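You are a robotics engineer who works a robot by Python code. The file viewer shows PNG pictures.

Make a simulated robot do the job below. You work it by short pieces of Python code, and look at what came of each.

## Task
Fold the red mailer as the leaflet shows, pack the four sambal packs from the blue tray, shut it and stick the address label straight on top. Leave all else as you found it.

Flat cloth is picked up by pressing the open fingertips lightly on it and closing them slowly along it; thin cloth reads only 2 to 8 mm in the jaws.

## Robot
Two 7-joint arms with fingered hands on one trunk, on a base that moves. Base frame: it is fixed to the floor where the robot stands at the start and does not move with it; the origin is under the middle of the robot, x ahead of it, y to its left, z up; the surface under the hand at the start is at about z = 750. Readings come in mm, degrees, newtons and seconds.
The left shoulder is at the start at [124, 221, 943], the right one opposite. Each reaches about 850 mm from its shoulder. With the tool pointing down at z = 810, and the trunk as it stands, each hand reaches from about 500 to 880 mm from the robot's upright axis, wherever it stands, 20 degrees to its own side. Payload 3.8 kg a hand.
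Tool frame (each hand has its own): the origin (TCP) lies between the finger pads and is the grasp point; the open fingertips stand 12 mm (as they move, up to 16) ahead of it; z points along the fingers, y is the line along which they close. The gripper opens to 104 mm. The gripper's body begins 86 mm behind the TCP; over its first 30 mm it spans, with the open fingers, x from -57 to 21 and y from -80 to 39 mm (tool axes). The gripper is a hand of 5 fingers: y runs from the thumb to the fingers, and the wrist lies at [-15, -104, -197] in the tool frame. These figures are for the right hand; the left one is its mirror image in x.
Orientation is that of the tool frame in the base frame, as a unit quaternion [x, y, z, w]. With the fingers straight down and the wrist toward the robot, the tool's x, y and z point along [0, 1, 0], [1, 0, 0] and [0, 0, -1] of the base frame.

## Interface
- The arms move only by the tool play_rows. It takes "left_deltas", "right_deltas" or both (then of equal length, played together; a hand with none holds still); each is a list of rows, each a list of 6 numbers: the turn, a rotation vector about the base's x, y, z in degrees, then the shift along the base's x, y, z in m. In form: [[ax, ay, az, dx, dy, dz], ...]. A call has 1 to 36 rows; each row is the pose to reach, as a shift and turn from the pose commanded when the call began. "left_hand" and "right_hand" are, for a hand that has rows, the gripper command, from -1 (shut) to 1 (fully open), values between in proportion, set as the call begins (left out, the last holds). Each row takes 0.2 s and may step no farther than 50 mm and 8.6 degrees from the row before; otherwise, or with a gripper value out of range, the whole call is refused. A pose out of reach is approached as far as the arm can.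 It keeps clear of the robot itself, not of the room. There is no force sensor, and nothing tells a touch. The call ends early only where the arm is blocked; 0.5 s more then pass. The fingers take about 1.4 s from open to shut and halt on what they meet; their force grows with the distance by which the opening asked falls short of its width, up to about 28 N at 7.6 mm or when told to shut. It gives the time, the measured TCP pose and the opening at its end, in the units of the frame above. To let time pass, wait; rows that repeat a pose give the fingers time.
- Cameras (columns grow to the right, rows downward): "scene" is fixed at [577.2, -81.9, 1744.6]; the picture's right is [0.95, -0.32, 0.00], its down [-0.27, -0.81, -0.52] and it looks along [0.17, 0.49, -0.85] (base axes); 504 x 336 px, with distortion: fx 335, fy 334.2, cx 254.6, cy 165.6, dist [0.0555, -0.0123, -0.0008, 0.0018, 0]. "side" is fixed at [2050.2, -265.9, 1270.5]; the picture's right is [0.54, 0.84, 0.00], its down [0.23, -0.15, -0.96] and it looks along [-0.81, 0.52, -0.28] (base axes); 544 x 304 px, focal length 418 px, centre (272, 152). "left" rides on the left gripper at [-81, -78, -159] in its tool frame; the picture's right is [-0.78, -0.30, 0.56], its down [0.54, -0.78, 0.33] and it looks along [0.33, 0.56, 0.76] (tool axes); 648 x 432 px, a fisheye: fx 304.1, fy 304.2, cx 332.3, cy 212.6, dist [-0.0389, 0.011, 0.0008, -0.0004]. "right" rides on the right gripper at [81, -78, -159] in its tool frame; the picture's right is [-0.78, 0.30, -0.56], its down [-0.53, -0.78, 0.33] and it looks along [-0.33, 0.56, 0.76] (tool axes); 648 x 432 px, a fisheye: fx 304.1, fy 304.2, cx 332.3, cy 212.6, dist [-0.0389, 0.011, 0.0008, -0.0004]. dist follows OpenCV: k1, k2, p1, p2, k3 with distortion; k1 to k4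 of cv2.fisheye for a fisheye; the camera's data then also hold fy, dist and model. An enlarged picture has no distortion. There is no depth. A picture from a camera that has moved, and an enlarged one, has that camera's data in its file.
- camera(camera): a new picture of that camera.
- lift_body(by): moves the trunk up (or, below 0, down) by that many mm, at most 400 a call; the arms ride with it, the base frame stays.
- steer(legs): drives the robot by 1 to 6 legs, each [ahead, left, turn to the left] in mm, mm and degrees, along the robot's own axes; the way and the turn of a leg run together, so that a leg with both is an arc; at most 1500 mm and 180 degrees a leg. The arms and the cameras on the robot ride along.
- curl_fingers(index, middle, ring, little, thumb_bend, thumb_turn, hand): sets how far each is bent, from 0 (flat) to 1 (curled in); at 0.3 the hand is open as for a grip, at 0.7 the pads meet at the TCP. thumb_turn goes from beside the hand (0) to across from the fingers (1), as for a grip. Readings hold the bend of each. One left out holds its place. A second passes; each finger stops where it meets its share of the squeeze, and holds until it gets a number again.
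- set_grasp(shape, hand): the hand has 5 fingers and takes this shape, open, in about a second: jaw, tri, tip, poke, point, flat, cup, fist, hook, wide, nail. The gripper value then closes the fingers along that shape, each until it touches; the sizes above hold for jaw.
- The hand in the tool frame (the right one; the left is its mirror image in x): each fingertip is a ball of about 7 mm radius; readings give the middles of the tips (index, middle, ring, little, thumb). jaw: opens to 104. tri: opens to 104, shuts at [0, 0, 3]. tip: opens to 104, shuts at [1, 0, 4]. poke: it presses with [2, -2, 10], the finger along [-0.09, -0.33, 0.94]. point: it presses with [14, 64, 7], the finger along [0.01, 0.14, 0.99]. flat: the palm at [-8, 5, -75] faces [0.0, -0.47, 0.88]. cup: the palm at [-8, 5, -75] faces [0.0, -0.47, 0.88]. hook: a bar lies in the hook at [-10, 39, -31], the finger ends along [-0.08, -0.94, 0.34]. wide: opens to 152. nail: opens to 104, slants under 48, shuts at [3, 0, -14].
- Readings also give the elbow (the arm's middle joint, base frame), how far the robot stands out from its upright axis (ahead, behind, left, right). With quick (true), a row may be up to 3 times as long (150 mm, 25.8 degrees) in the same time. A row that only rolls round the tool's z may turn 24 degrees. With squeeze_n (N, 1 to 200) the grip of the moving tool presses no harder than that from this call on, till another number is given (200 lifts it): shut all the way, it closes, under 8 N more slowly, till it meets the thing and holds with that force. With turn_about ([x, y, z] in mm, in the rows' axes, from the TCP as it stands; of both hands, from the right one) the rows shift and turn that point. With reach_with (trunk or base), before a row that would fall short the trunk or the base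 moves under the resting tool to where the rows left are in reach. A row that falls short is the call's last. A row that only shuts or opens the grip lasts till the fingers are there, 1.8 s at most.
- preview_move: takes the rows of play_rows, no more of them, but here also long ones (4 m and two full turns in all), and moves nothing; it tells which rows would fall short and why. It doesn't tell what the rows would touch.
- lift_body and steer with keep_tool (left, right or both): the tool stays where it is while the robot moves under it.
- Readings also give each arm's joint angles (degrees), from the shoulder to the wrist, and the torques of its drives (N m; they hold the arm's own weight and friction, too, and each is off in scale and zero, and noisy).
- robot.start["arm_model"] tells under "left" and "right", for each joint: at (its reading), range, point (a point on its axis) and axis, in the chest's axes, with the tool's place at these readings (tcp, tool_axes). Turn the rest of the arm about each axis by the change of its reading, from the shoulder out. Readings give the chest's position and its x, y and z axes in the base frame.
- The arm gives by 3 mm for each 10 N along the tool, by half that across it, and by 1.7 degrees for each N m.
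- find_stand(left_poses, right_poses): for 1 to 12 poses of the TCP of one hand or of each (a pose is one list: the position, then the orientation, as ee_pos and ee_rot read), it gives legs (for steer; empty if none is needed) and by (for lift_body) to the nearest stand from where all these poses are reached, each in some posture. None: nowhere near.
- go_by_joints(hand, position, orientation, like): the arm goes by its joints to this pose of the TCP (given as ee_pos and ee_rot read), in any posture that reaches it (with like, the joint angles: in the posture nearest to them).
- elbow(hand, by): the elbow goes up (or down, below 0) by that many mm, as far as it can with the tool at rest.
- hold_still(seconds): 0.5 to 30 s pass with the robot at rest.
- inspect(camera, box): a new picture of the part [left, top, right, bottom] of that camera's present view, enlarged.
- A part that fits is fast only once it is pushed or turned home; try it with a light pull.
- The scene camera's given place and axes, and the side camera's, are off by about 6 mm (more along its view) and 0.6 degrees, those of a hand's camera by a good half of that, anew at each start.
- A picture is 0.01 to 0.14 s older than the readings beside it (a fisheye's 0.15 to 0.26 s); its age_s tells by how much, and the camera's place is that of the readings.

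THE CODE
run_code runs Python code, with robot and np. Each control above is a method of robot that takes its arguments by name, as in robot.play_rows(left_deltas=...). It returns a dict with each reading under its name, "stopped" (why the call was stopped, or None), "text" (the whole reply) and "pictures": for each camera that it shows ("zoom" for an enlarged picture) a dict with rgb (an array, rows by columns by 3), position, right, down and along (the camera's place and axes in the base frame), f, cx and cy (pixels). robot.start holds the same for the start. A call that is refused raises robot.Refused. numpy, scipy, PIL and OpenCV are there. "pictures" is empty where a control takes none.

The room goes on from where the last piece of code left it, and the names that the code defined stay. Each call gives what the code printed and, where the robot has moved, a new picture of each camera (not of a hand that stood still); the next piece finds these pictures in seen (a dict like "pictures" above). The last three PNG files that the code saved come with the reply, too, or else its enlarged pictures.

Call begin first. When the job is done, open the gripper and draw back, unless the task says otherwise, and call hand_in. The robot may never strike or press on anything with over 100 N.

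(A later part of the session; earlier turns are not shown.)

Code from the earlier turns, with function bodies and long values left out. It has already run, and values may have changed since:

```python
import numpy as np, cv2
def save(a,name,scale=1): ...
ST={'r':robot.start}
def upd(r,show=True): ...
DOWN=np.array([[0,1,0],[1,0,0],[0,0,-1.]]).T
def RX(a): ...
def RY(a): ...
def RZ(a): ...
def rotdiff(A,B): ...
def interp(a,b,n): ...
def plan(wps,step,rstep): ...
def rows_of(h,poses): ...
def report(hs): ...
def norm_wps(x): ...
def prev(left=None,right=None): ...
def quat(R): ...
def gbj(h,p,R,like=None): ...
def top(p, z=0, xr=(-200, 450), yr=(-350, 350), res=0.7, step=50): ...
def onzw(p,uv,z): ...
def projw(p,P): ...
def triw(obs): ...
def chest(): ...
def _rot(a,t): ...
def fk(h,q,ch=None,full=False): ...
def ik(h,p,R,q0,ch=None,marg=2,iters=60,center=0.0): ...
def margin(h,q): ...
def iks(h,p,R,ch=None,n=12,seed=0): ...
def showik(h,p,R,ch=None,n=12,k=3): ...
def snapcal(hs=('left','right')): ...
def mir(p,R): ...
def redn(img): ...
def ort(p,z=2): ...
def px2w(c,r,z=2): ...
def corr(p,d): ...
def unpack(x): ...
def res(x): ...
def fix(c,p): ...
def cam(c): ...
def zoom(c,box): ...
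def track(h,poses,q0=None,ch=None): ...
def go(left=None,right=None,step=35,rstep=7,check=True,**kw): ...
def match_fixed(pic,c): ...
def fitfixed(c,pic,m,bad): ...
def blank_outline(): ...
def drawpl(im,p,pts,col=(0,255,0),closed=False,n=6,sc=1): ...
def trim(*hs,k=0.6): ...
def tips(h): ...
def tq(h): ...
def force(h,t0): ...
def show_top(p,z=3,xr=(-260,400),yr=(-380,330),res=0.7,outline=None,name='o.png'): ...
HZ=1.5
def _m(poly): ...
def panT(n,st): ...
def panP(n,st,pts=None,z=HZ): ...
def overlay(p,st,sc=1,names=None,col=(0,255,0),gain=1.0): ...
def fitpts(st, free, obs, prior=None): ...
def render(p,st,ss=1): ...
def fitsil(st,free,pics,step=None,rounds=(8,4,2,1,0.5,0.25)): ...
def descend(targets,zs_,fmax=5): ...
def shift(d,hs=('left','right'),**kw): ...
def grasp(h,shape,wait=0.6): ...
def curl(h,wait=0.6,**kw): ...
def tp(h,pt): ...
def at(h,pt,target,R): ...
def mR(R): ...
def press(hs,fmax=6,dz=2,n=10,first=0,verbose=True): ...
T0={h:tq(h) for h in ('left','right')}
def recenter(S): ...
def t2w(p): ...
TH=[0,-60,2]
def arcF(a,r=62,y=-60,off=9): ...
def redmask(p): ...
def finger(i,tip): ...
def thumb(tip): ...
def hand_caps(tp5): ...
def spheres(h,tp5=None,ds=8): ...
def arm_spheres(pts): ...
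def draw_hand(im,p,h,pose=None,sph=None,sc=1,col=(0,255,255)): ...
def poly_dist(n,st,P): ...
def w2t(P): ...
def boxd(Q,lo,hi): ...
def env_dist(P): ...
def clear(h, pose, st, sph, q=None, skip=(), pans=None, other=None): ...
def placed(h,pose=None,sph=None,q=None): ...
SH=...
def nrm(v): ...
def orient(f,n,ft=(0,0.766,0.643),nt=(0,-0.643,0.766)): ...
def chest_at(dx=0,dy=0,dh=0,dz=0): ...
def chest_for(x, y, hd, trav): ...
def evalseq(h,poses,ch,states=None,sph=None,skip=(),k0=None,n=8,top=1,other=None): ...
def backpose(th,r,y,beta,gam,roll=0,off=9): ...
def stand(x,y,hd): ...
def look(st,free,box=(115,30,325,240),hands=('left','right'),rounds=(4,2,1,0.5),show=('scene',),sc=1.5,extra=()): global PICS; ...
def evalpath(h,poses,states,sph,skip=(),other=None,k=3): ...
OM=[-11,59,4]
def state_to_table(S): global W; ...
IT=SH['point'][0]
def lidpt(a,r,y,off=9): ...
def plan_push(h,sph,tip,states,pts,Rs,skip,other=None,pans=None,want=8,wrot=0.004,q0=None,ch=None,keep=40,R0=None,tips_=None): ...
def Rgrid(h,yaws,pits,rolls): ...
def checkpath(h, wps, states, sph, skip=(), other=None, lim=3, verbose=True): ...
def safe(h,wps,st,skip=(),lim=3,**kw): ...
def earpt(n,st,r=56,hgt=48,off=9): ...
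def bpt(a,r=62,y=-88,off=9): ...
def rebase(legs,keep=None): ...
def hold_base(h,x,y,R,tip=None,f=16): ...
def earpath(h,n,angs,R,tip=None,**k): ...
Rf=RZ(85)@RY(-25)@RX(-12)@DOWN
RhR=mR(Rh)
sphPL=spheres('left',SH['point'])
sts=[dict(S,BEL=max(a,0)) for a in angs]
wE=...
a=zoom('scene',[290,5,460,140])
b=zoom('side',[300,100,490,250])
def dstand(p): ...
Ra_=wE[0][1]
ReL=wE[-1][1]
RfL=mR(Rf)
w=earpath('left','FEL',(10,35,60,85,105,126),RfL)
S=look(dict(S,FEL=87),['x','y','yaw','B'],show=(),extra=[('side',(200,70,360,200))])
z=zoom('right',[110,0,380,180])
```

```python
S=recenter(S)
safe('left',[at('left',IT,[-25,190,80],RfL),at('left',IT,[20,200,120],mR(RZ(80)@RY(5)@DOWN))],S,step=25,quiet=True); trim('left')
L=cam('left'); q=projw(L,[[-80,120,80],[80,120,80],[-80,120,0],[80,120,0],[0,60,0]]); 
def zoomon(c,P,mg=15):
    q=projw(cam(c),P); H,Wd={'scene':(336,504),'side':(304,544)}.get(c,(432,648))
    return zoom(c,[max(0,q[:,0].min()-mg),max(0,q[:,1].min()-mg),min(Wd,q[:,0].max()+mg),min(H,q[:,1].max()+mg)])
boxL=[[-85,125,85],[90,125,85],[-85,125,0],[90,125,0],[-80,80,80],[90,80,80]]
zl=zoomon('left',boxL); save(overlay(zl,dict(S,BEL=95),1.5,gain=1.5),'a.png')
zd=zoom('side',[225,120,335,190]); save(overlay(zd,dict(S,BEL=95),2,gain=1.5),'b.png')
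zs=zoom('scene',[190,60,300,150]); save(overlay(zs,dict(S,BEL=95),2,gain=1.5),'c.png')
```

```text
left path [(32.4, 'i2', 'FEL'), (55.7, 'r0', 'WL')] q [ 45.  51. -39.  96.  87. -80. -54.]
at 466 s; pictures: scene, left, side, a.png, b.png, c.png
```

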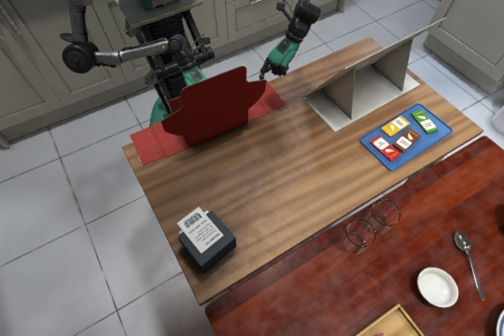

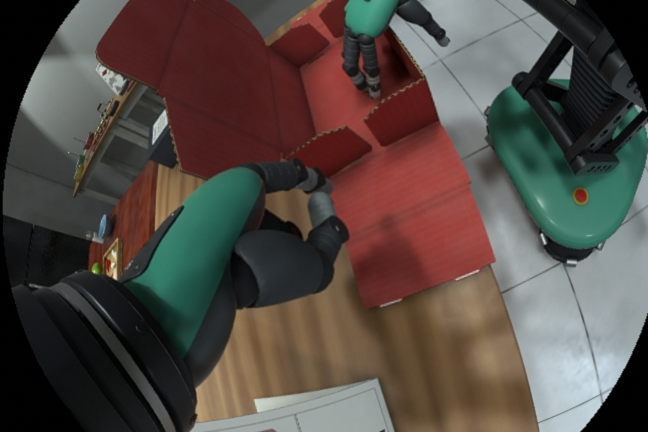

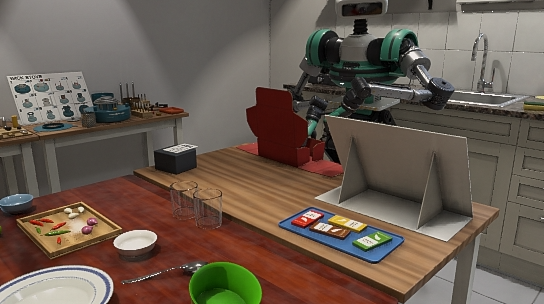

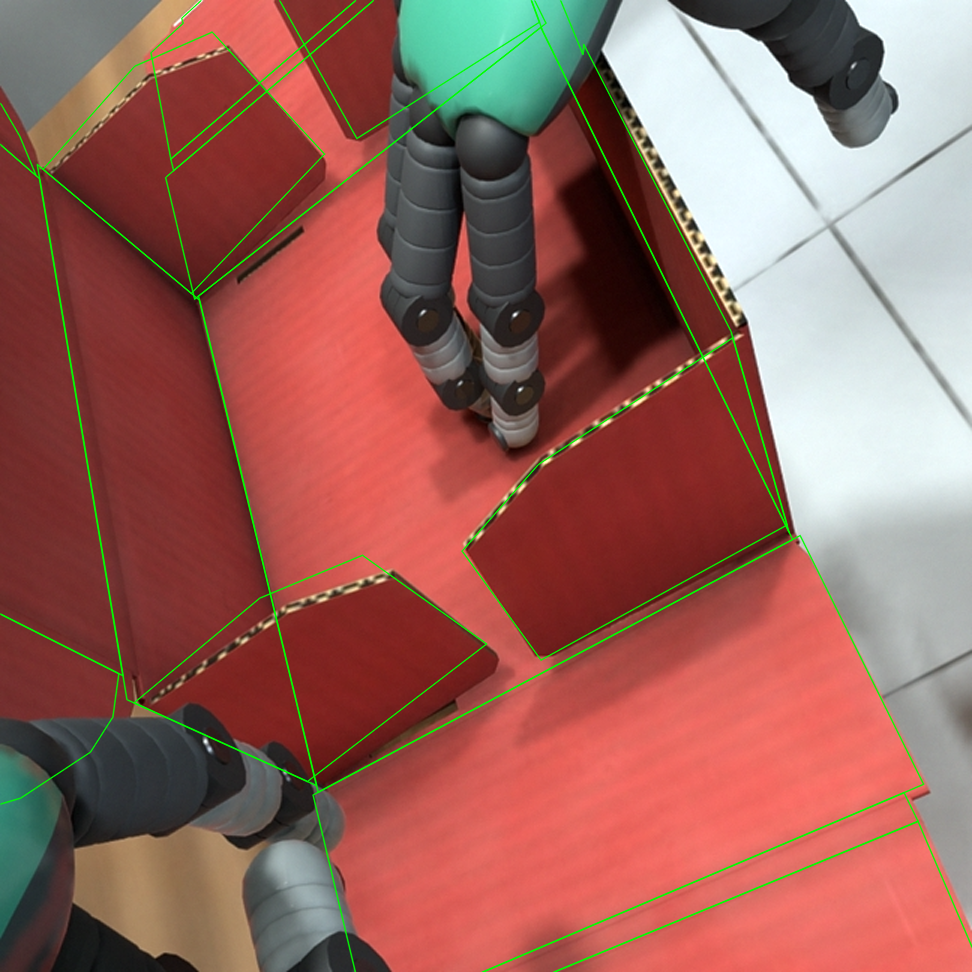

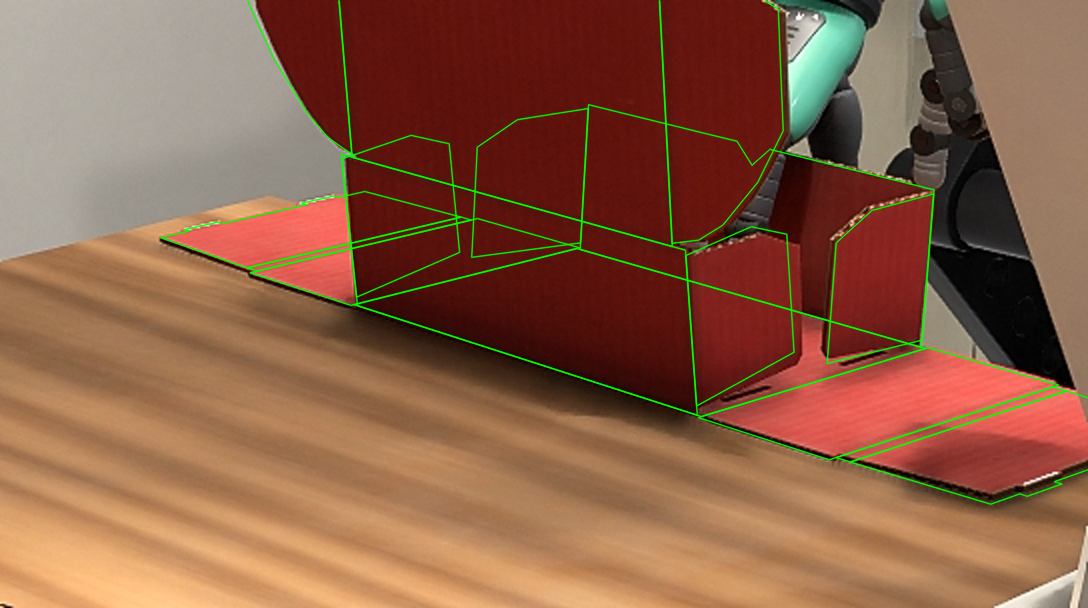

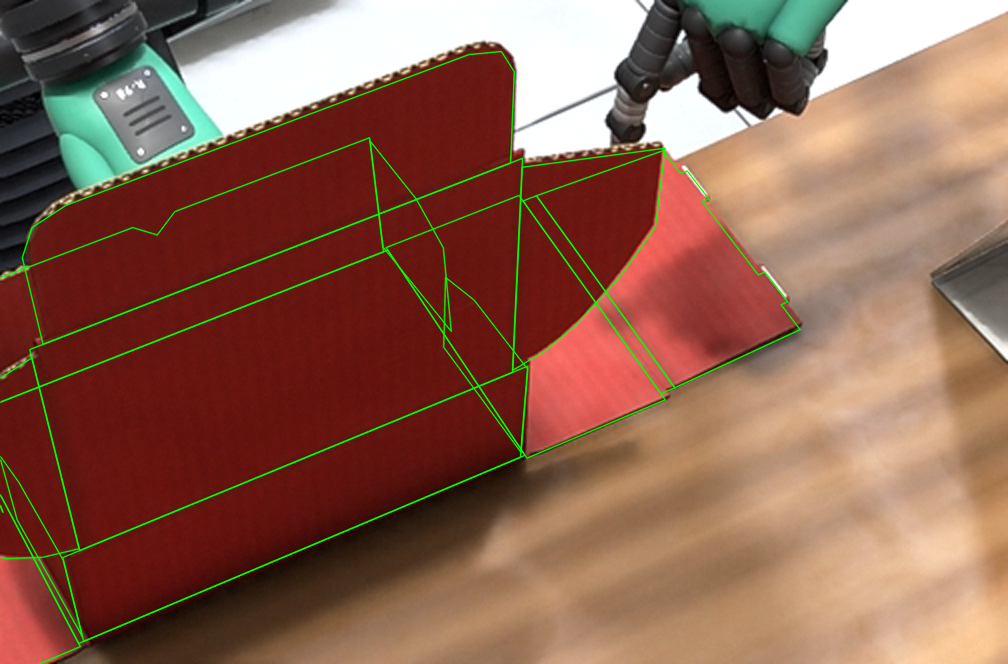

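```python
P_=lambda u,v,s=1.5:(u/s,v/s)
ob_=[(zl,'BEL',(139,187),P_(392,573)),(zl,'BEL',(151,162),P_(283,611)),(zl,'BEL',(153,117),P_(148,700)),(zl,'BER',(139,-187),P_(229,48)),(zl,'BER',(151,-162),P_(150,75)),(zl,'BER',(153,-117),P_(50,172)),
 (zd,'BEL',(139,187),P_(797,243,2)),(zd,'BEL',(151,162),P_(757,236,2)),(z,'BEL',(139,187),P_(842,525)),(z,'BEL',(81,187),P_(742,662)),
 (zl,'FEL',(-137,187),P_(466,548)),(z,'FEL',(-137,187),P_(790,537)),(zl,'FEL',(-151,117),P_(738,336))]
S=fitpts(dict(S,BEL=95),['B','BEL','BER','F','FEL'],ob_)
S=fitsil(S,['lid'],[zd,zs,PICS['scene']]); print(S)
```

```text
{'B': 85.6, 'BEL': 90.9, 'BER': 95.4, 'F': 85.1, 'FEL': 87.0} res 9.4
{'lid': -2.1} cost 1413
{'x': 0, 'y': 0, 'yaw': 0, 'F': 85.1, 'z': 0, 'pitch': 0, 'roll': 0, 'B': 85.6, 'WR': 0.0, 'lid': -2.15, 'BER': 95.4, 'FER': 85, 'BEL': 90.9, 'FEL': 87.0}
at 466 s; pictures: none, as the robot has not moved
```

```python
print('BEL tip',triw([(zl,P_(392,573)),(z,P_(842,525)),(zd,P_(797,243,2))]))
print('BEL hinge top',triw([(zl,P_(143,703)),(z,P_(953,424))]))
print('FEL tip',triw([(zl,P_(466,548)),(z,P_(790,537)),(zd,P_(833,240,2))]))
print('FEL hinge top',triw([(zl,P_(740,334)),(z,P_(641,637)),(zd,P_(932,192,2))]))
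print('slot',onzw(z,[P_(797,623),P_(756,660)],3),'side corner',onzw(z,[P_(258,577)],3),onzw(zl,[P_(928,791)],3))
```

```text
BEL tip (array([ 10.1, 113.7,  67.6]), [1.3, 0.7, 0.7])
BEL hinge top (array([ 83.9, 116.3,  77.7]), [1.3, 1.3])
FEL tip (array([ -9.4, 118.5,  66.4]), [1.0, 0.4, 0.9])
FEL hinge top (array([-81.4, 115.5,  76.4]), [1.3, 1.0, 0.7])
slot [[ 56.9 112.6   3. ]
 [ 24.9 112.1   3. ]] side corner [[-79.4 195.6   3. ]] [[-78.7 198.8   3. ]]
at 466 s; pictures: none, as the robot has not moved
```

```python
S.update(B=84.8,F=86,BEL=92,FEL=87.5,BER=89,lid=-1.5)
print('table edge at y',[ (y,round(float(np.interp(y,t2w([[-212,-400,0],[-212,400,0]])[:,1],t2w([[-212,-400,0],[-212,400,0]])[:,0])),1)) for y in (-270,-185,0,185,270)])
print('edge seen',onzw(cam('left'),[(500,283),(520,350),(540,420)],0))
SH['thumbonly']=[[3.7,-15,-45],[-10,-12,-55],[-24,-12,-60],[-35,-12,-65],[0,-60,2]]
def sidept(n,st,r,x,off=9):
    s=1 if n[-1]=='L' else -1
    return panP(n,st,[(x,s*(118+r))],z=HZ-off)[0]
angs=(-6,12,30,50,70,88)
for nm in ('open','thumbonly'):
    sp=spheres('left',SH[nm])
    pts=[sidept('SL',dict(S,SL=a),64,-67 if a<20 else -63) for a in angs]
    wS,qs=plan_push('left',sp,TH,[dict(S,SL=max(a,0)) for a in angs],pts,Rgrid('left',(10,25,40,55),(-80,-68,-55),(-60,-30,0,30)),[(['t2'],['SL','table'])],other=placed('right'),keep=25,want=6,q0=[15,50,-66,113,-94,-47,127])
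```

```text
table edge at y [(-270, -34.8), (-185, -38.8), (0, -47.5), (185, -56.3), (270, -60.3)]
edge seen [[-70.  300.6   0. ]
 [-71.5 367.9   0. ]
 [-78.1 446.1   0. ]]
   0 (55, -80, -60) [-67. 181. -14.] [   9.   36.  -71.   86. -115.  -88.  125.] [(3.8, 't1', 'SL'), (12.0, 't2', 'PL')]
   1 (55, -80, -60) [-67. 182.   6.] [   8.   38.  -70.   92. -114.  -86.  122.] [(0.4, 't1', 'SL'), (6.8, 't2', 'PL')]
   2 (40, -80, -30) [-63. 178.  26.] [  13.   49.  -74.  100. -113.  -78.  134.] [(-3.1, 't1', 'SL'), (2.8, 't2', 'PL')]
   3 (55, -80, -30) [-63. 166.  45.] [  22.   56.  -82.  103. -118.  -73.  146.] [(0.8, 't1', 'SL'), (3.2, 't2', 'PL')]
   4 (55, -80, -30) [-63. 148.  59.] [  22.   56.  -81.  106. -117.  -71.  143.] [(4.1, 't1', 'SL'), (5.6, 't2', 'PL')]
   5 (55, -80, -30) [-63. 129.  65.] [  23.   54.  -81.  108. -116.  -69.  140.] [(3.4, 't2', 'FEL'), (6.7, 't1', 'SL')]
   0 (55, -80, -60) [-67. 181. -14.] [   9.   36.  -71.   86. -115.  -88.  125.] [(3.8, 't1', 'SL'), (12.0, 't2', 'PL')]
   1 (55, -80, -60) [-67. 182.   6.] [   8.   38.  -70.   92. -114.  -86.  122.] [(0.4, 't1', 'SL'), (6.8, 't2', 'PL')]
   2 (40, -80, -30) [-63. 178.  26.] [  13.   49.  -74.  100. -113.  -78.  134.] [(-3.1, 't1', 'SL'), (2.8, 't2', 'PL')]
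   3 (55, -80, -30) [-63. 166.  45.] [  22.   56.  -82.  103. -118.  -73.  146.] [(0.8, 't1', 'SL'), (3.2, 't2', 'PL')]
   4 (55, -80, -30) [-63. 148.  59.] [  22.   56.  -81.  106. -117.  -71.  143.] [(1.4, 'r0', 'IL'), (4.1, 't1', 'SL')]
   5 (55, -80, -30) [-63. 129.  65.] [  23.   54.  -81.  108. -116.  -69.  140.] [(3.4, 't2', 'FEL'), (6.7, 't1', 'SL')]
at 468 s; pictures: none, as the robot has not moved
```

```python
angs=(-7,10,30,50,70,89)
pts=[sidept('SL',dict(S,SL=a),66,-69 if a<20 else -60) for a in angs]
sts=[dict(S,SL=max(a,0)) for a in angs]
wS,qs=plan_push('left',sphPL,IT,sts,pts,Rgrid('left',(15,25,35,45),(-75,-65,-55,-45),(-20,0,20)),[(['i2'],['SL','table','FEL'])],other=placed('right'),keep=30,want=5,q0=[15,50,-66,113,-94,-47,127])
print(ST['r']['left_joint angles'])
```

```text
0 (25, -75, -20) [-69. 182. -15.] [  12.   30.  -79.   60. -112.  -91.  149.] [(6.0, 'i1', 'SL'), (10.9, 'i2', 'PL')]
   1 (25, -75, -20) [-69. 185.   4.] [  11.   34.  -78.   67. -112.  -89.  146.] [(-0.3, 'i1', 'SL'), (4.5, 'i2', 'PL')]
   2 (35, -75, -20) [-60. 180.  27.] [  17.   41.  -83.   73. -115.  -84.  151.] [(-0.2, 'i1', 'SL'), (1.6, 'i1', 'PL')]
   3 (35, -75, -20) [-60. 167.  46.] [  16.   43.  -82.   80. -115.  -82.  148.] [(2.0, 'i1', 'SL'), (3.6, 'i1', 'PL')]
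   4 (35, -75, -20) [-60. 149.  60.] [  16.   44.  -81.   84. -114.  -80.  144.] [(3.9, 'i1', 'SL'), (5.7, 'i2', 'PL')]
   5 (35, -75, -20) [-60. 128.  67.] [  16.   42.  -81.   86. -114.  -78.  141.] [(5.2, 'i1', 'SL'), (6.2, 'i2', 'PL')]
[46.3, 51.8, -40.6, 95.6, 88.1, -79.6, -54.2]
at 468 s; pictures: none, as the robot has not moved
```

```python
Rs_=mR(RZ(28)@RY(-72)@RX(-20)@DOWN)
app=[at('left',IT,[-40,215,110],mR(RZ(55)@RY(-25)@DOWN)),at('left',IT,[-100,205,50],mR(RZ(35)@RY(-55)@RX(-10)@DOWN)),at('left',IT,[-105,195,-16],Rs_)]
checkpath('left',app,S,sphPL,other=placed('right')); prev(left=app)
```

```text
left path [(69.6, 'r0', 'WL'), (45.0, 'i2', 'SL'), (16.1, 'i2', 'SL')] q [ -13.  -22.   38.   67.  125.  -84. -157.]
every row is in reach
left fingertips at the last pose, as now bent (base frame): [[845.0, 852.0, 741.0], [871.0, 928.0, 693.0], [887.0, 934.0, 694.0], [899.0, 938.0, 696.0], [842.0, 887.0, 717.0]]
at 470 s; pictures: scene, side
```

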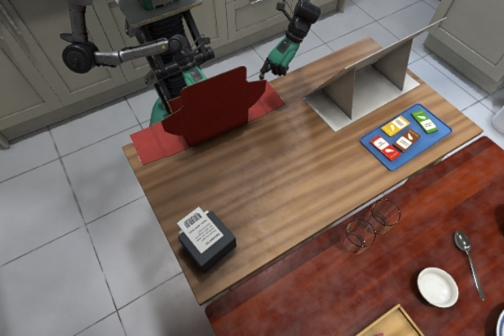

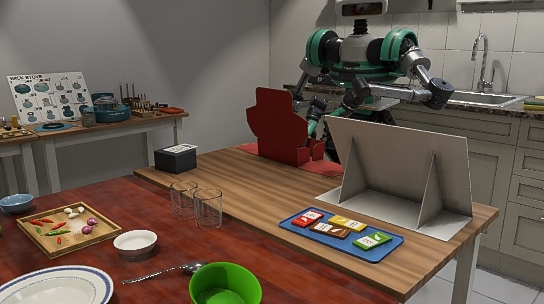

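```python
def jpath(h,targets,n=6):
    q=np.array(ST['r'][h+'_joint angles'],float); out=[]
    for ps,like in targets:
        qt,ep,er,_=ik(h,*ps,like,center=0.1); print('target q',qt.round(),round(ep,1))
        for k in range(1,n): out.append(fk(h,q+(qt-q)*k/n))
        out.append(ps); q=qt
    return out
hi=at('left',IT,[-90,230,130],mR(RZ(30)@RY(-65)@RX(-15)@DOWN))
w=jpath('left',[(hi,[20,55,-80,105,68,65,-40])],8)
print(np.array([p for p,R in w]).round())
checkpath('left',w+[at('left',IT,[-105,195,-16],Rs_)],S,sphPL,other=placed('right'))
```

```text
target q [  1.  72. -67. 114.  71.  71. -38.] 0.0
[[  41.  249.   84.]
 [  48.  236.   51.]
 [  45.  227.   28.]
 [  32.  222.   17.]
 [  10.  222.   17.]
 [ -22.  226.   27.]
 [ -61.  238.   47.]
 [-108.  257.   75.]]
left path [(42.6, 'i0', 'WL'), (39.2, 'i0', 'WL'), (30.2, 't1', 'IL'), (18.0, 't1', 'IL'), (17.1, 't1', 'IL'), (20.5, 't1', 'IL'), (32.0, 't1', 'IL'), (56.6, 't1', 'IL'), (16.7, 'i2', 'SL')] q [ -13.  -22.   39.   67.  125.  -84. -156.]
at 470 s; pictures: none, as the robot has not moved
```

```python
safe('left',[at('left',IT,[-30,250,230],mR(RZ(60)@RY(0)@DOWN))],S,step=30,quiet=True)
hi=at('left',IT,[-70,260,210],mR(RZ(30)@RY(-65)@RX(-15)@DOWN))
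w=jpath('left',[(hi,[20,55,-80,105,68,65,-40])],8)
print([clear('left',ps,S,sphPL,other=placed('right'))[0] for ps in w])
qt=ik('left',*hi,[20,55,-80,105,68,65,-40],center=0.1)[0]
gbj('left',*hi,like=qt); trim('left')
checkpath('left',[at('left',IT,[-100,215,60],Rs_),at('left',IT,[-105,195,-16],Rs_)],S,sphPL,other=placed('right'))
```

```text
left path [(66.0, 'r0', 'WL')] q [ 35.  86. -29. 120. 109. -61. -36.]
target q [  8.  89. -69. 127.  79.  70. -37.] 0.0
[(104.7, 'i2', 'WL'), (80.9, 'i2', 'WL'), (68.5, 'i2', 'WL'), (67.6, 'i2', 'WL'), (78.3, 'i2', 'WL'), (100.6, 'i2', 'WL'), (134.2, 'i2', 'WL'), (158.3, 't1', 'IL')]
left at [-88.2 286.8 153.3] err [-0.1  0.1 -1.3] rot 0.1 w 96.0 q [-8, 88, -53, 127, 79, 70, -37] elb [-418.  542.  396.]
left path [(49.6, 't1', 'IL'), (17.4, 'i2', 'SL')] q [-11.  29. -44.  67.  38.  77. -22.]
at 477 s; pictures: scene, left, side
```

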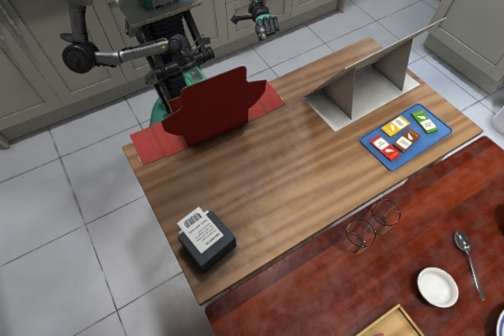

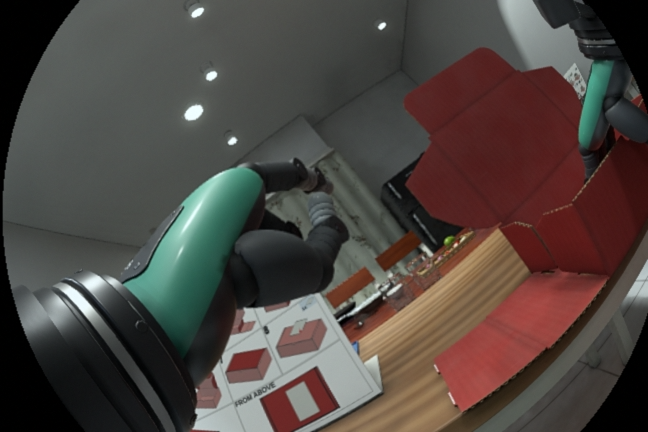

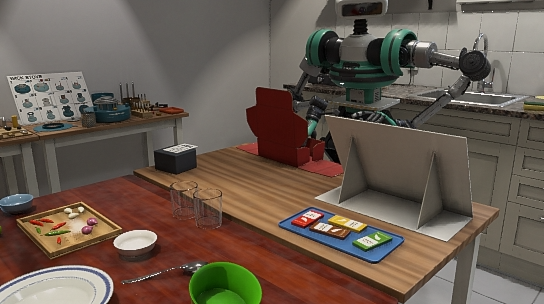

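```python
FT=['m2','i2','r2','m1','i1']
R0=RZ(5)@RY(2)@DOWN
def eartop(n,st,r=42):
    s=1 if n[-1]=='L' else -1; x=(153-2*r/46)*(1 if n[0]=='B' else -1)+(0 if n[0]=='B' else 2)
    return panP(n,st,[(x,s*(115.5+r))])[0]
e0=eartop('BER',S); e1=eartop('BER',dict(S,B=92)); print(e0,e1)
safe('right',[at('right',OM,[-18,15,60],RhR),at('right',OM,[-10,-20,120],R0),at('right',OM,e0+[0,0,25],R0)],S,skip=[(FT,['base','table'])],step=25,quiet=True); trim('right')
go(right=at('right',OM,e0+[0,0,13],R0),quiet=True,step=8); trim('right',k=0.4); T0['right']=tq('right')
for t in (0,0.5,1.0,1.3):
    go(right=at('right',OM,e0+(e1-e0)*t+[0,0,8.5],R0),quiet=True,step=4); print(t,tips('right')[1],force('right',T0['right']))
zr=zoom('right',[250,120,430,300]); save(zr['rgb'],'a.png')
go(right=at('right',OM,e1+[0,0,30],R0),quiet=True,step=6)
S=look(dict(S,B=89),['x','y','yaw','B','lid'],show=('side',),extra=[('side',(200,70,360,200))])
```

```text
[  41.4 -116.2   79.7] [  31.9 -116.2   74.7]
right path [(13.3, 't0', 'F'), (44.1, 't2', 'F'), (16.0, 'm2', 'BER')] q [ 35.  57. -50. 132.  28. -80.  60.]
0 [  39.7 -117.2   87.9] [1.1 0.8 0.4]
0.5 [  36.5 -117.9   84.6] [ 1.2 -0.7  1. ]
1.0 [  29.4 -116.4   84.3] [ 3.1  1.4 -0.3]
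1.3 [  27.8 -117.6   81.7] [1.9 1.1 0.4]
{'x': 1, 'y': 0, 'yaw': 0.6, 'B': 89.5, 'lid': -2.0} cost 6115
at 488 s; pictures: scene, right, side, a.png, o0.png
```

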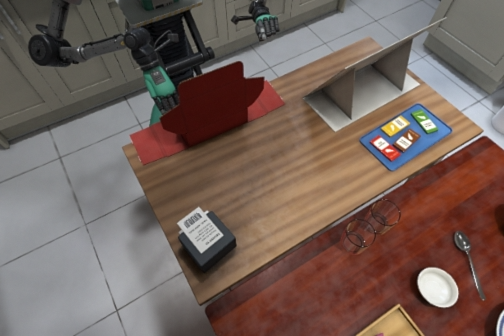

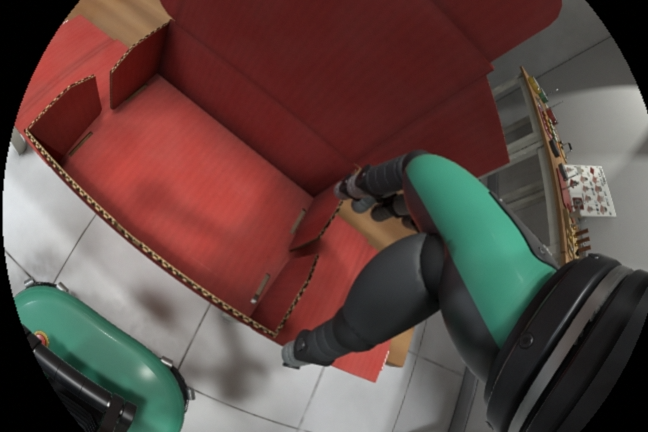

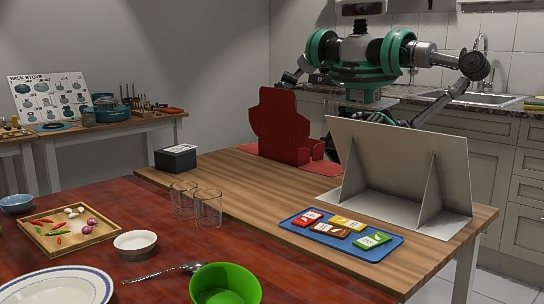

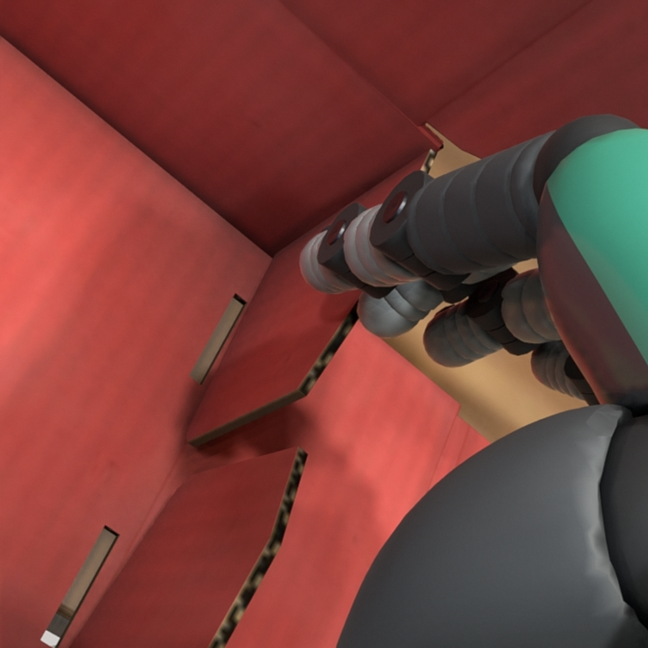

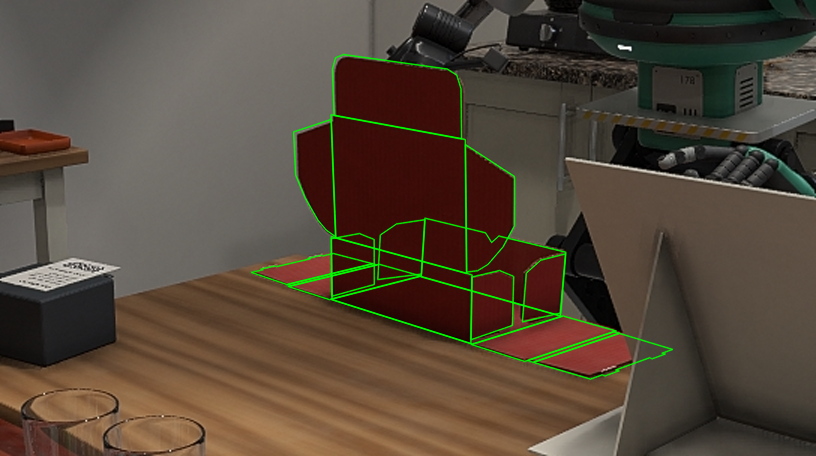

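```python
S=recenter(S)
R1=RZ(40)@RY(5)@DOWN
e0=eartop('FER',S,40); e1=eartop('FER',dict(S,F=92),40); print(e0,e1)
safe('right',[at('right',OM,e0+[0,0,28],R1)],S,step=20,quiet=True); trim('right')
go(right=at('right',OM,e0+[0,0,13],R1),quiet=True,step=8); trim('right',k=0.4); T0['right']=tq('right')
for t in (0,0.5,1.0,1.3):
    go(right=at('right',OM,e0+(e1-e0)*t+[0,0,8.5],R1),quiet=True,step=4); print(t,tips('right')[1],force('right',T0['right']))
zr=zoom('right',[250,120,430,300]); save(zr['rgb'],'a.png')
go(right=at('right',OM,e1+[0,0,35],R1),quiet=True,step=6)
S['F']=89
safe('right',[at('right',OM,[-15,-40,115],RZ(20)@RY(3)@DOWN),at('right',OM,[-15,-30,60],RhR)],S,step=20,quiet=True)
hold_base('right',-15,-25,RhR)
S=look(S,['x','y','yaw','B'],show=(),extra=[('side',(200,70,360,200))]); S=recenter(S)
z=zoom('right',[110,0,380,180]); save(overlay(z,S,1.5,gain=1.2),'b.png')
```

```text
[ -41.8 -119.    76.9] [ -34.1 -119.    72.8]
right path [(19.2, 'm2', 'FER')] q [ 17.  81. -35. 140.  55. -52.  22.]
0 [ -42.3 -121.    88.6] [ 0.5 -0.8  2.2]
0.5 [ -36.4 -119.1   84.4] [-0.7 -1.4  3.5]
1.0 [ -34.5 -121.9   83.2] [-1.4 -2.2  6.5]
1.3 [ -32.9 -120.4   81.6] [-1.2 -2.3  7.8]
right path [(26.6, 'm2', 'FER'), (43.3, 't1', 'F')] q [ 30.  44. -60. 132.  12. -85.  62.]
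right cmd z 5.4 meas 17.1 tips z [14.3 13.5 17.3 35.9 15.9] f [-1.8 -3.9 19. ]
{'x': 1, 'y': -0.5, 'yaw': -0.3, 'B': 89.5} cost 5487
at 506 s; pictures: scene, right, side, a.png, b.png
```

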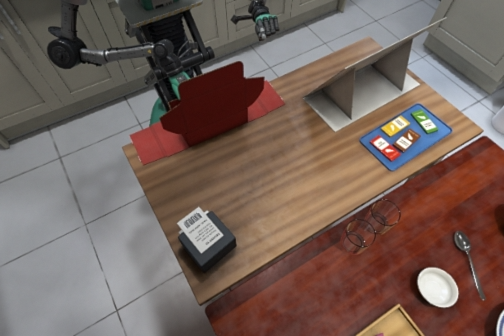

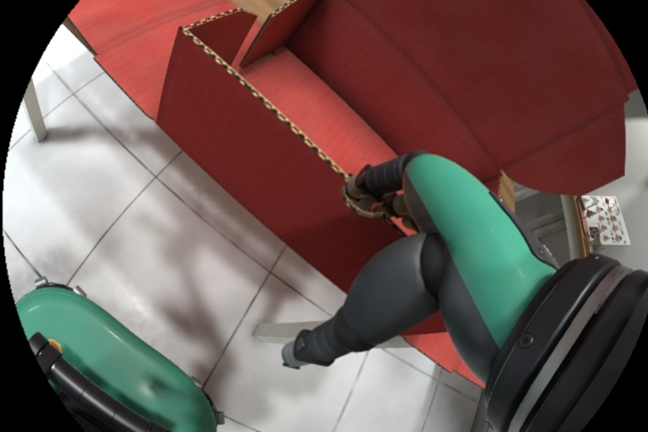

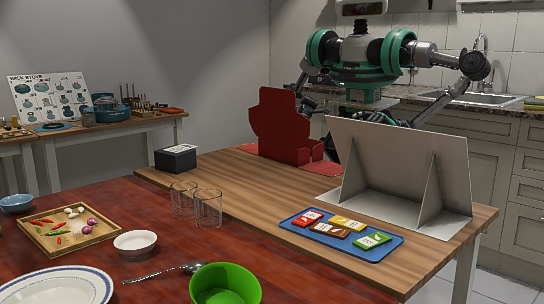

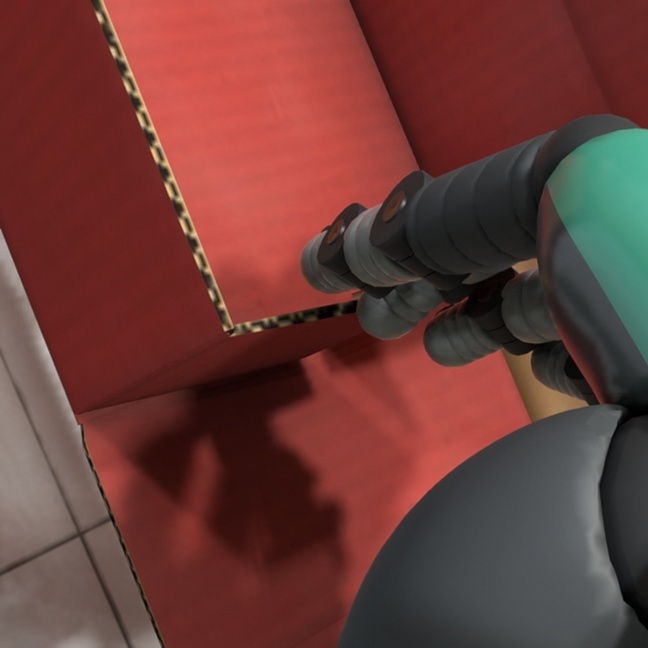

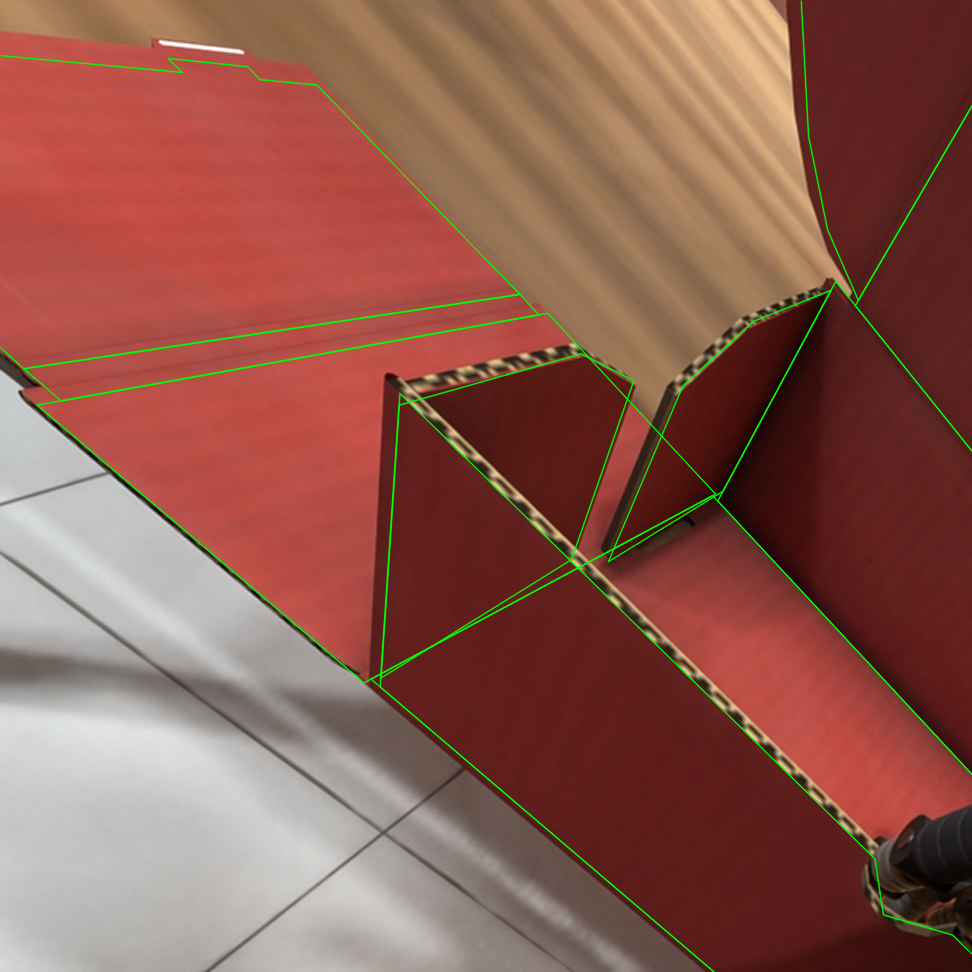

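```python
S['y']=1.0; S=recenter(S)
safe('left',[at('left',IT,[-100,215,60],Rs_),at('left',IT,[-105,195,-16],Rs_)],S,step=25,hold=1); trim('left'); T0['left']=tq('left')
def sidepath(h,n,angs,R,xs,r=66): return [at(h,IT,sidept(n,dict(S,**{n:a}),r,x),R) for a,x in zip(angs,xs)]
Rs2=mR(RZ(33)@RY(-72)@RX(-20)@DOWN)
go(left=sidepath('left','SL',(-6,),Rs_,(-68,)),step=12,quiet=True); print(tips('left')[0],force('left',T0['left']))
go(left=sidepath('left','SL',(3,12),Rs_,(-68,-67))+sidepath('left','SL',(22,35,50),Rs2,(-63,-60,-59)),step=7,hold=1); print(tips('left')[0],force('left',T0['left']))
S1=look(dict(S,SL=50),['x','y','yaw','SL'],show=('right','left'),extra=[('side',(200,70,360,200))])
```

```text
left path [(49.4, 't1', 'SL'), (16.5, 'i2', 'SL')] q [-10.  28. -44.  67.  38.  77. -22.]
left at [-119.2  219.1  -75.4] err [-0.2  1.  -1.2] rot 0.5 w 96.0 q [-1, 34, -63, 66, 54, 84, -28] elb [-434.  396.  170.]
[-66.9 182.5 -12.5] [-8.3  2.9  1.4]
left at [-69.1 190.2 -12.1] err [ 1.8 -1.3 -0.2] rot 0.1 w 0.0 q [2, 42, -62, 84, 56, 71, -33] elb [-420.  429.  193.]
[-56.2 166.3  46.7] [-3.3  1.1 -3.3]
{'x': 1.5, 'y': 1, 'yaw': 0, 'SL': 50.5} cost 3650
at 515 s; pictures: scene, right, left, side, o0.png, o1.png
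```

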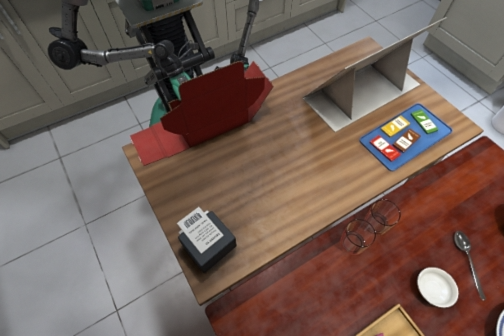

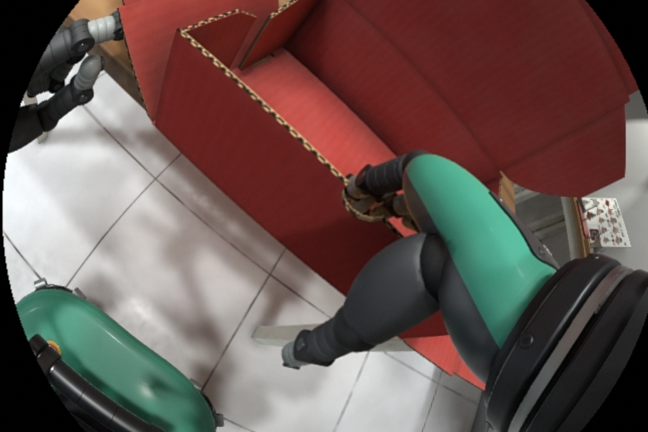

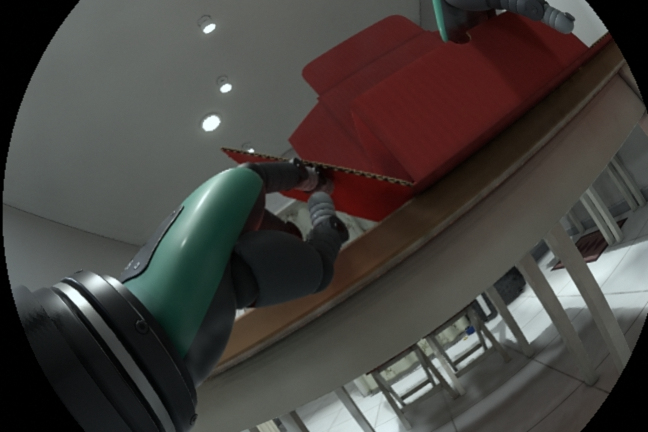

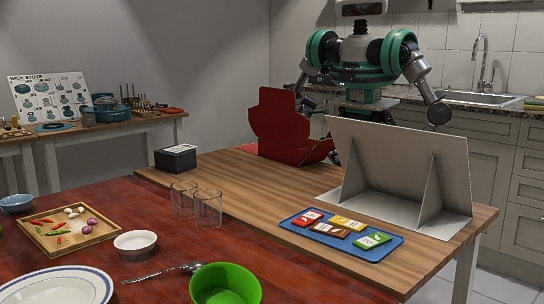

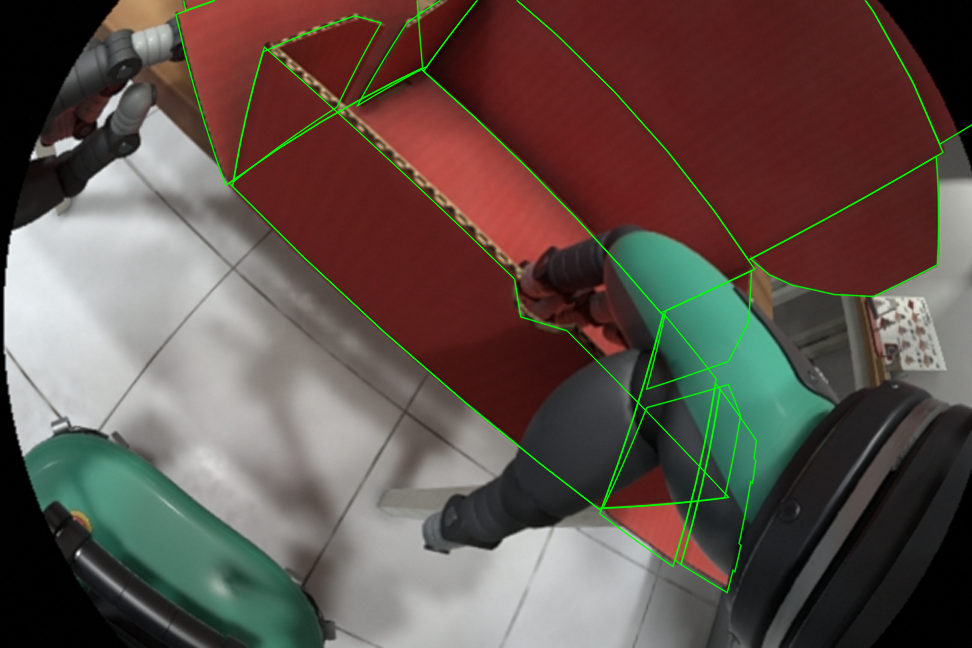

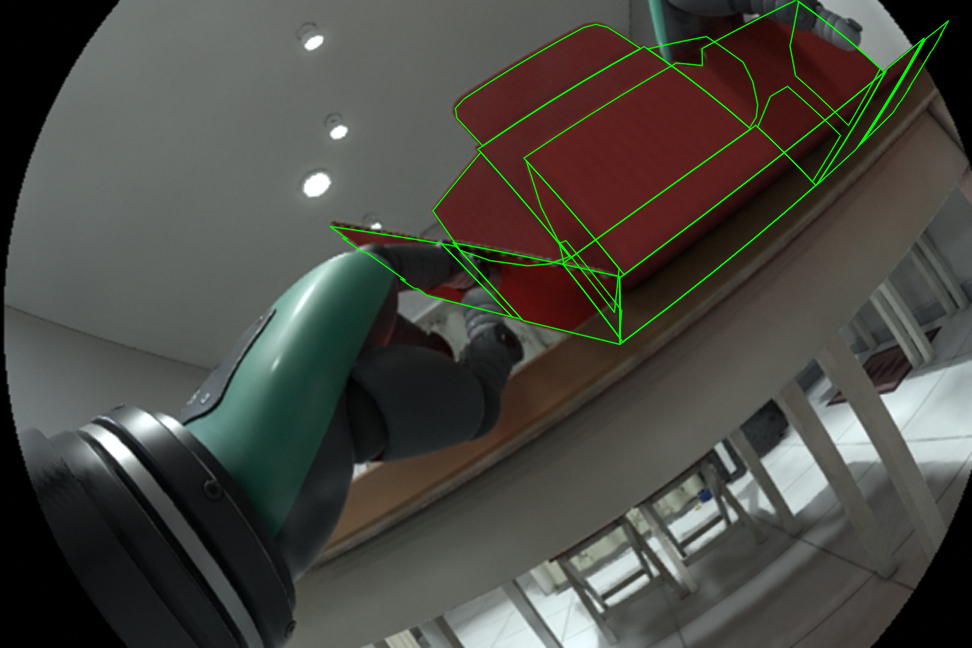

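```python
S=recenter(dict(S1,SL=50))
go(left=sidepath('left','SL',(65,80,92),Rs2,(-57,-56,-56)),step=7,hold=3); print(tips('left')[0],force('left',T0['left']))
S1=look(dict(S,SL=89),['x','y','yaw','SL'],show=('right',),extra=[('side',(200,70,360,200))])
upd(robot.hold_still(seconds=4))
go(left=sidepath('left','SL',(80,70,60,48),Rs2,(-57,-57,-58,-60)),step=5,hold=2,quiet=True)
S=look(dict(S1,SL=62),['x','y','yaw','SL'],show=(),extra=[('side',(200,70,360,200))]); save(overlay(PICS['left'],S,1.5),'b.png')
```

```text
!! SHORT
["left hand out of reach, approached as far as the arm can: row 7 (row 7: the arm would meet the robot's body; short by 8.0 mm and 0.0 degrees)", "left joints allow a turn about the tool's z of: [260.0, 0.0]", 'trunk travel left (down, up): [-263.0, 194.0]']
left at [-65.8 161.6   7. ] err [ 2.1 12.7 -2.6] rot 0.1 w 95.8 q [2, 41, -61, 90, 57, 68, -38] elb [-427.  419.  191.]
Traceback (most recent call last):
  File "code104", line 3, in <module>
    go(left=sidepath('left','SL',(65,80,92),Rs2,(-57,-56,-56)),step=7,hold=3); print(tips('left')[0],force('left',T0['left']))
    ~~^^^^^^^^^^^^^^^^^^^^^^^^^^^^^^^^^^^^^^^^^^^^^^^^^^^^^^^^^^^^^^^^^^^^^^^
  File "code22", line 16, in go
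    return _go(left=left,right=right,step=step,rstep=rstep,**kw)
RuntimeError: move fell short
at 519 s; pictures: scene, left, side
```

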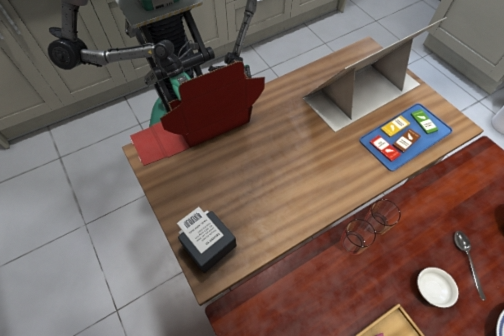

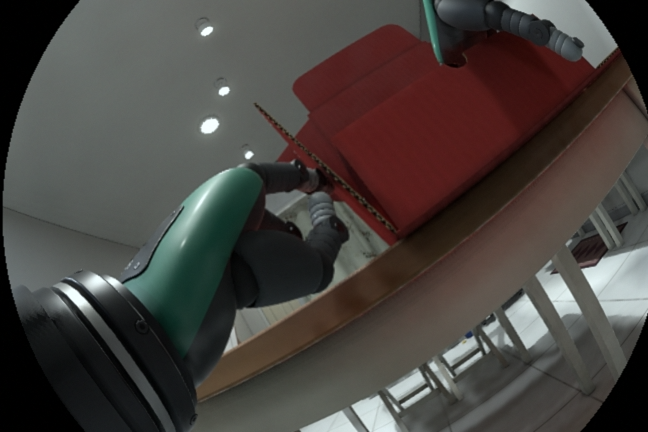

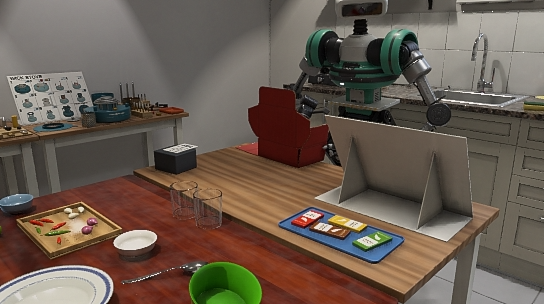

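```python
Rs3=mR(RZ(52)@RY(-72)@RX(-20)@DOWN)
w=sidepath('left','SL',(80,92),Rs3,(-55,-54)); prev(left=w)
go(left=w,step=7,rstep=4,hold=3); print(tips('left')[0],force('left',T0['left']))
S1=look(dict(S,SL=89),['x','y','yaw','SL'],show=('right',),extra=[('side',(200,70,360,200))])
upd(robot.hold_still(seconds=4))
go(left=sidepath('left','SL',(80,70,60,48),Rs3,(-55,-56,-57,-60)),step=5,hold=2,quiet=True)
S=look(dict(S1,SL=62),['x','y','yaw','SL'],show=(),extra=[('side',(200,70,360,200))]); save(overlay(PICS['left'],S,1.5),'b.png')
```

```text
every row is in reach
left fingertips at the last pose, as now bent (base frame): [[788.0, 788.0, 827.0], [842.0, 848.0, 781.0], [859.0, 847.0, 781.0], [872.0, 846.0, 783.0], [800.0, 822.0, 804.0]]
left at [-57.  154.6  11.1] err [0.4 3.1 1.5] rot 0.3 w 95.8 q [11, 47, -67, 86, 45, 64, -18] elb [-391.  445.  214.]
[-51.8 127.8  69.5] [-3.2  0.3 -3.7]
{'x': 0, 'y': -0.5, 'yaw': 0.3, 'SL': 91.5} cost 3096
{'x': 0, 'y': -2.0, 'yaw': 0.3, 'SL': 66.5} cost 3791
at 534 s; pictures: scene, left, side, o0.png, b.png
```

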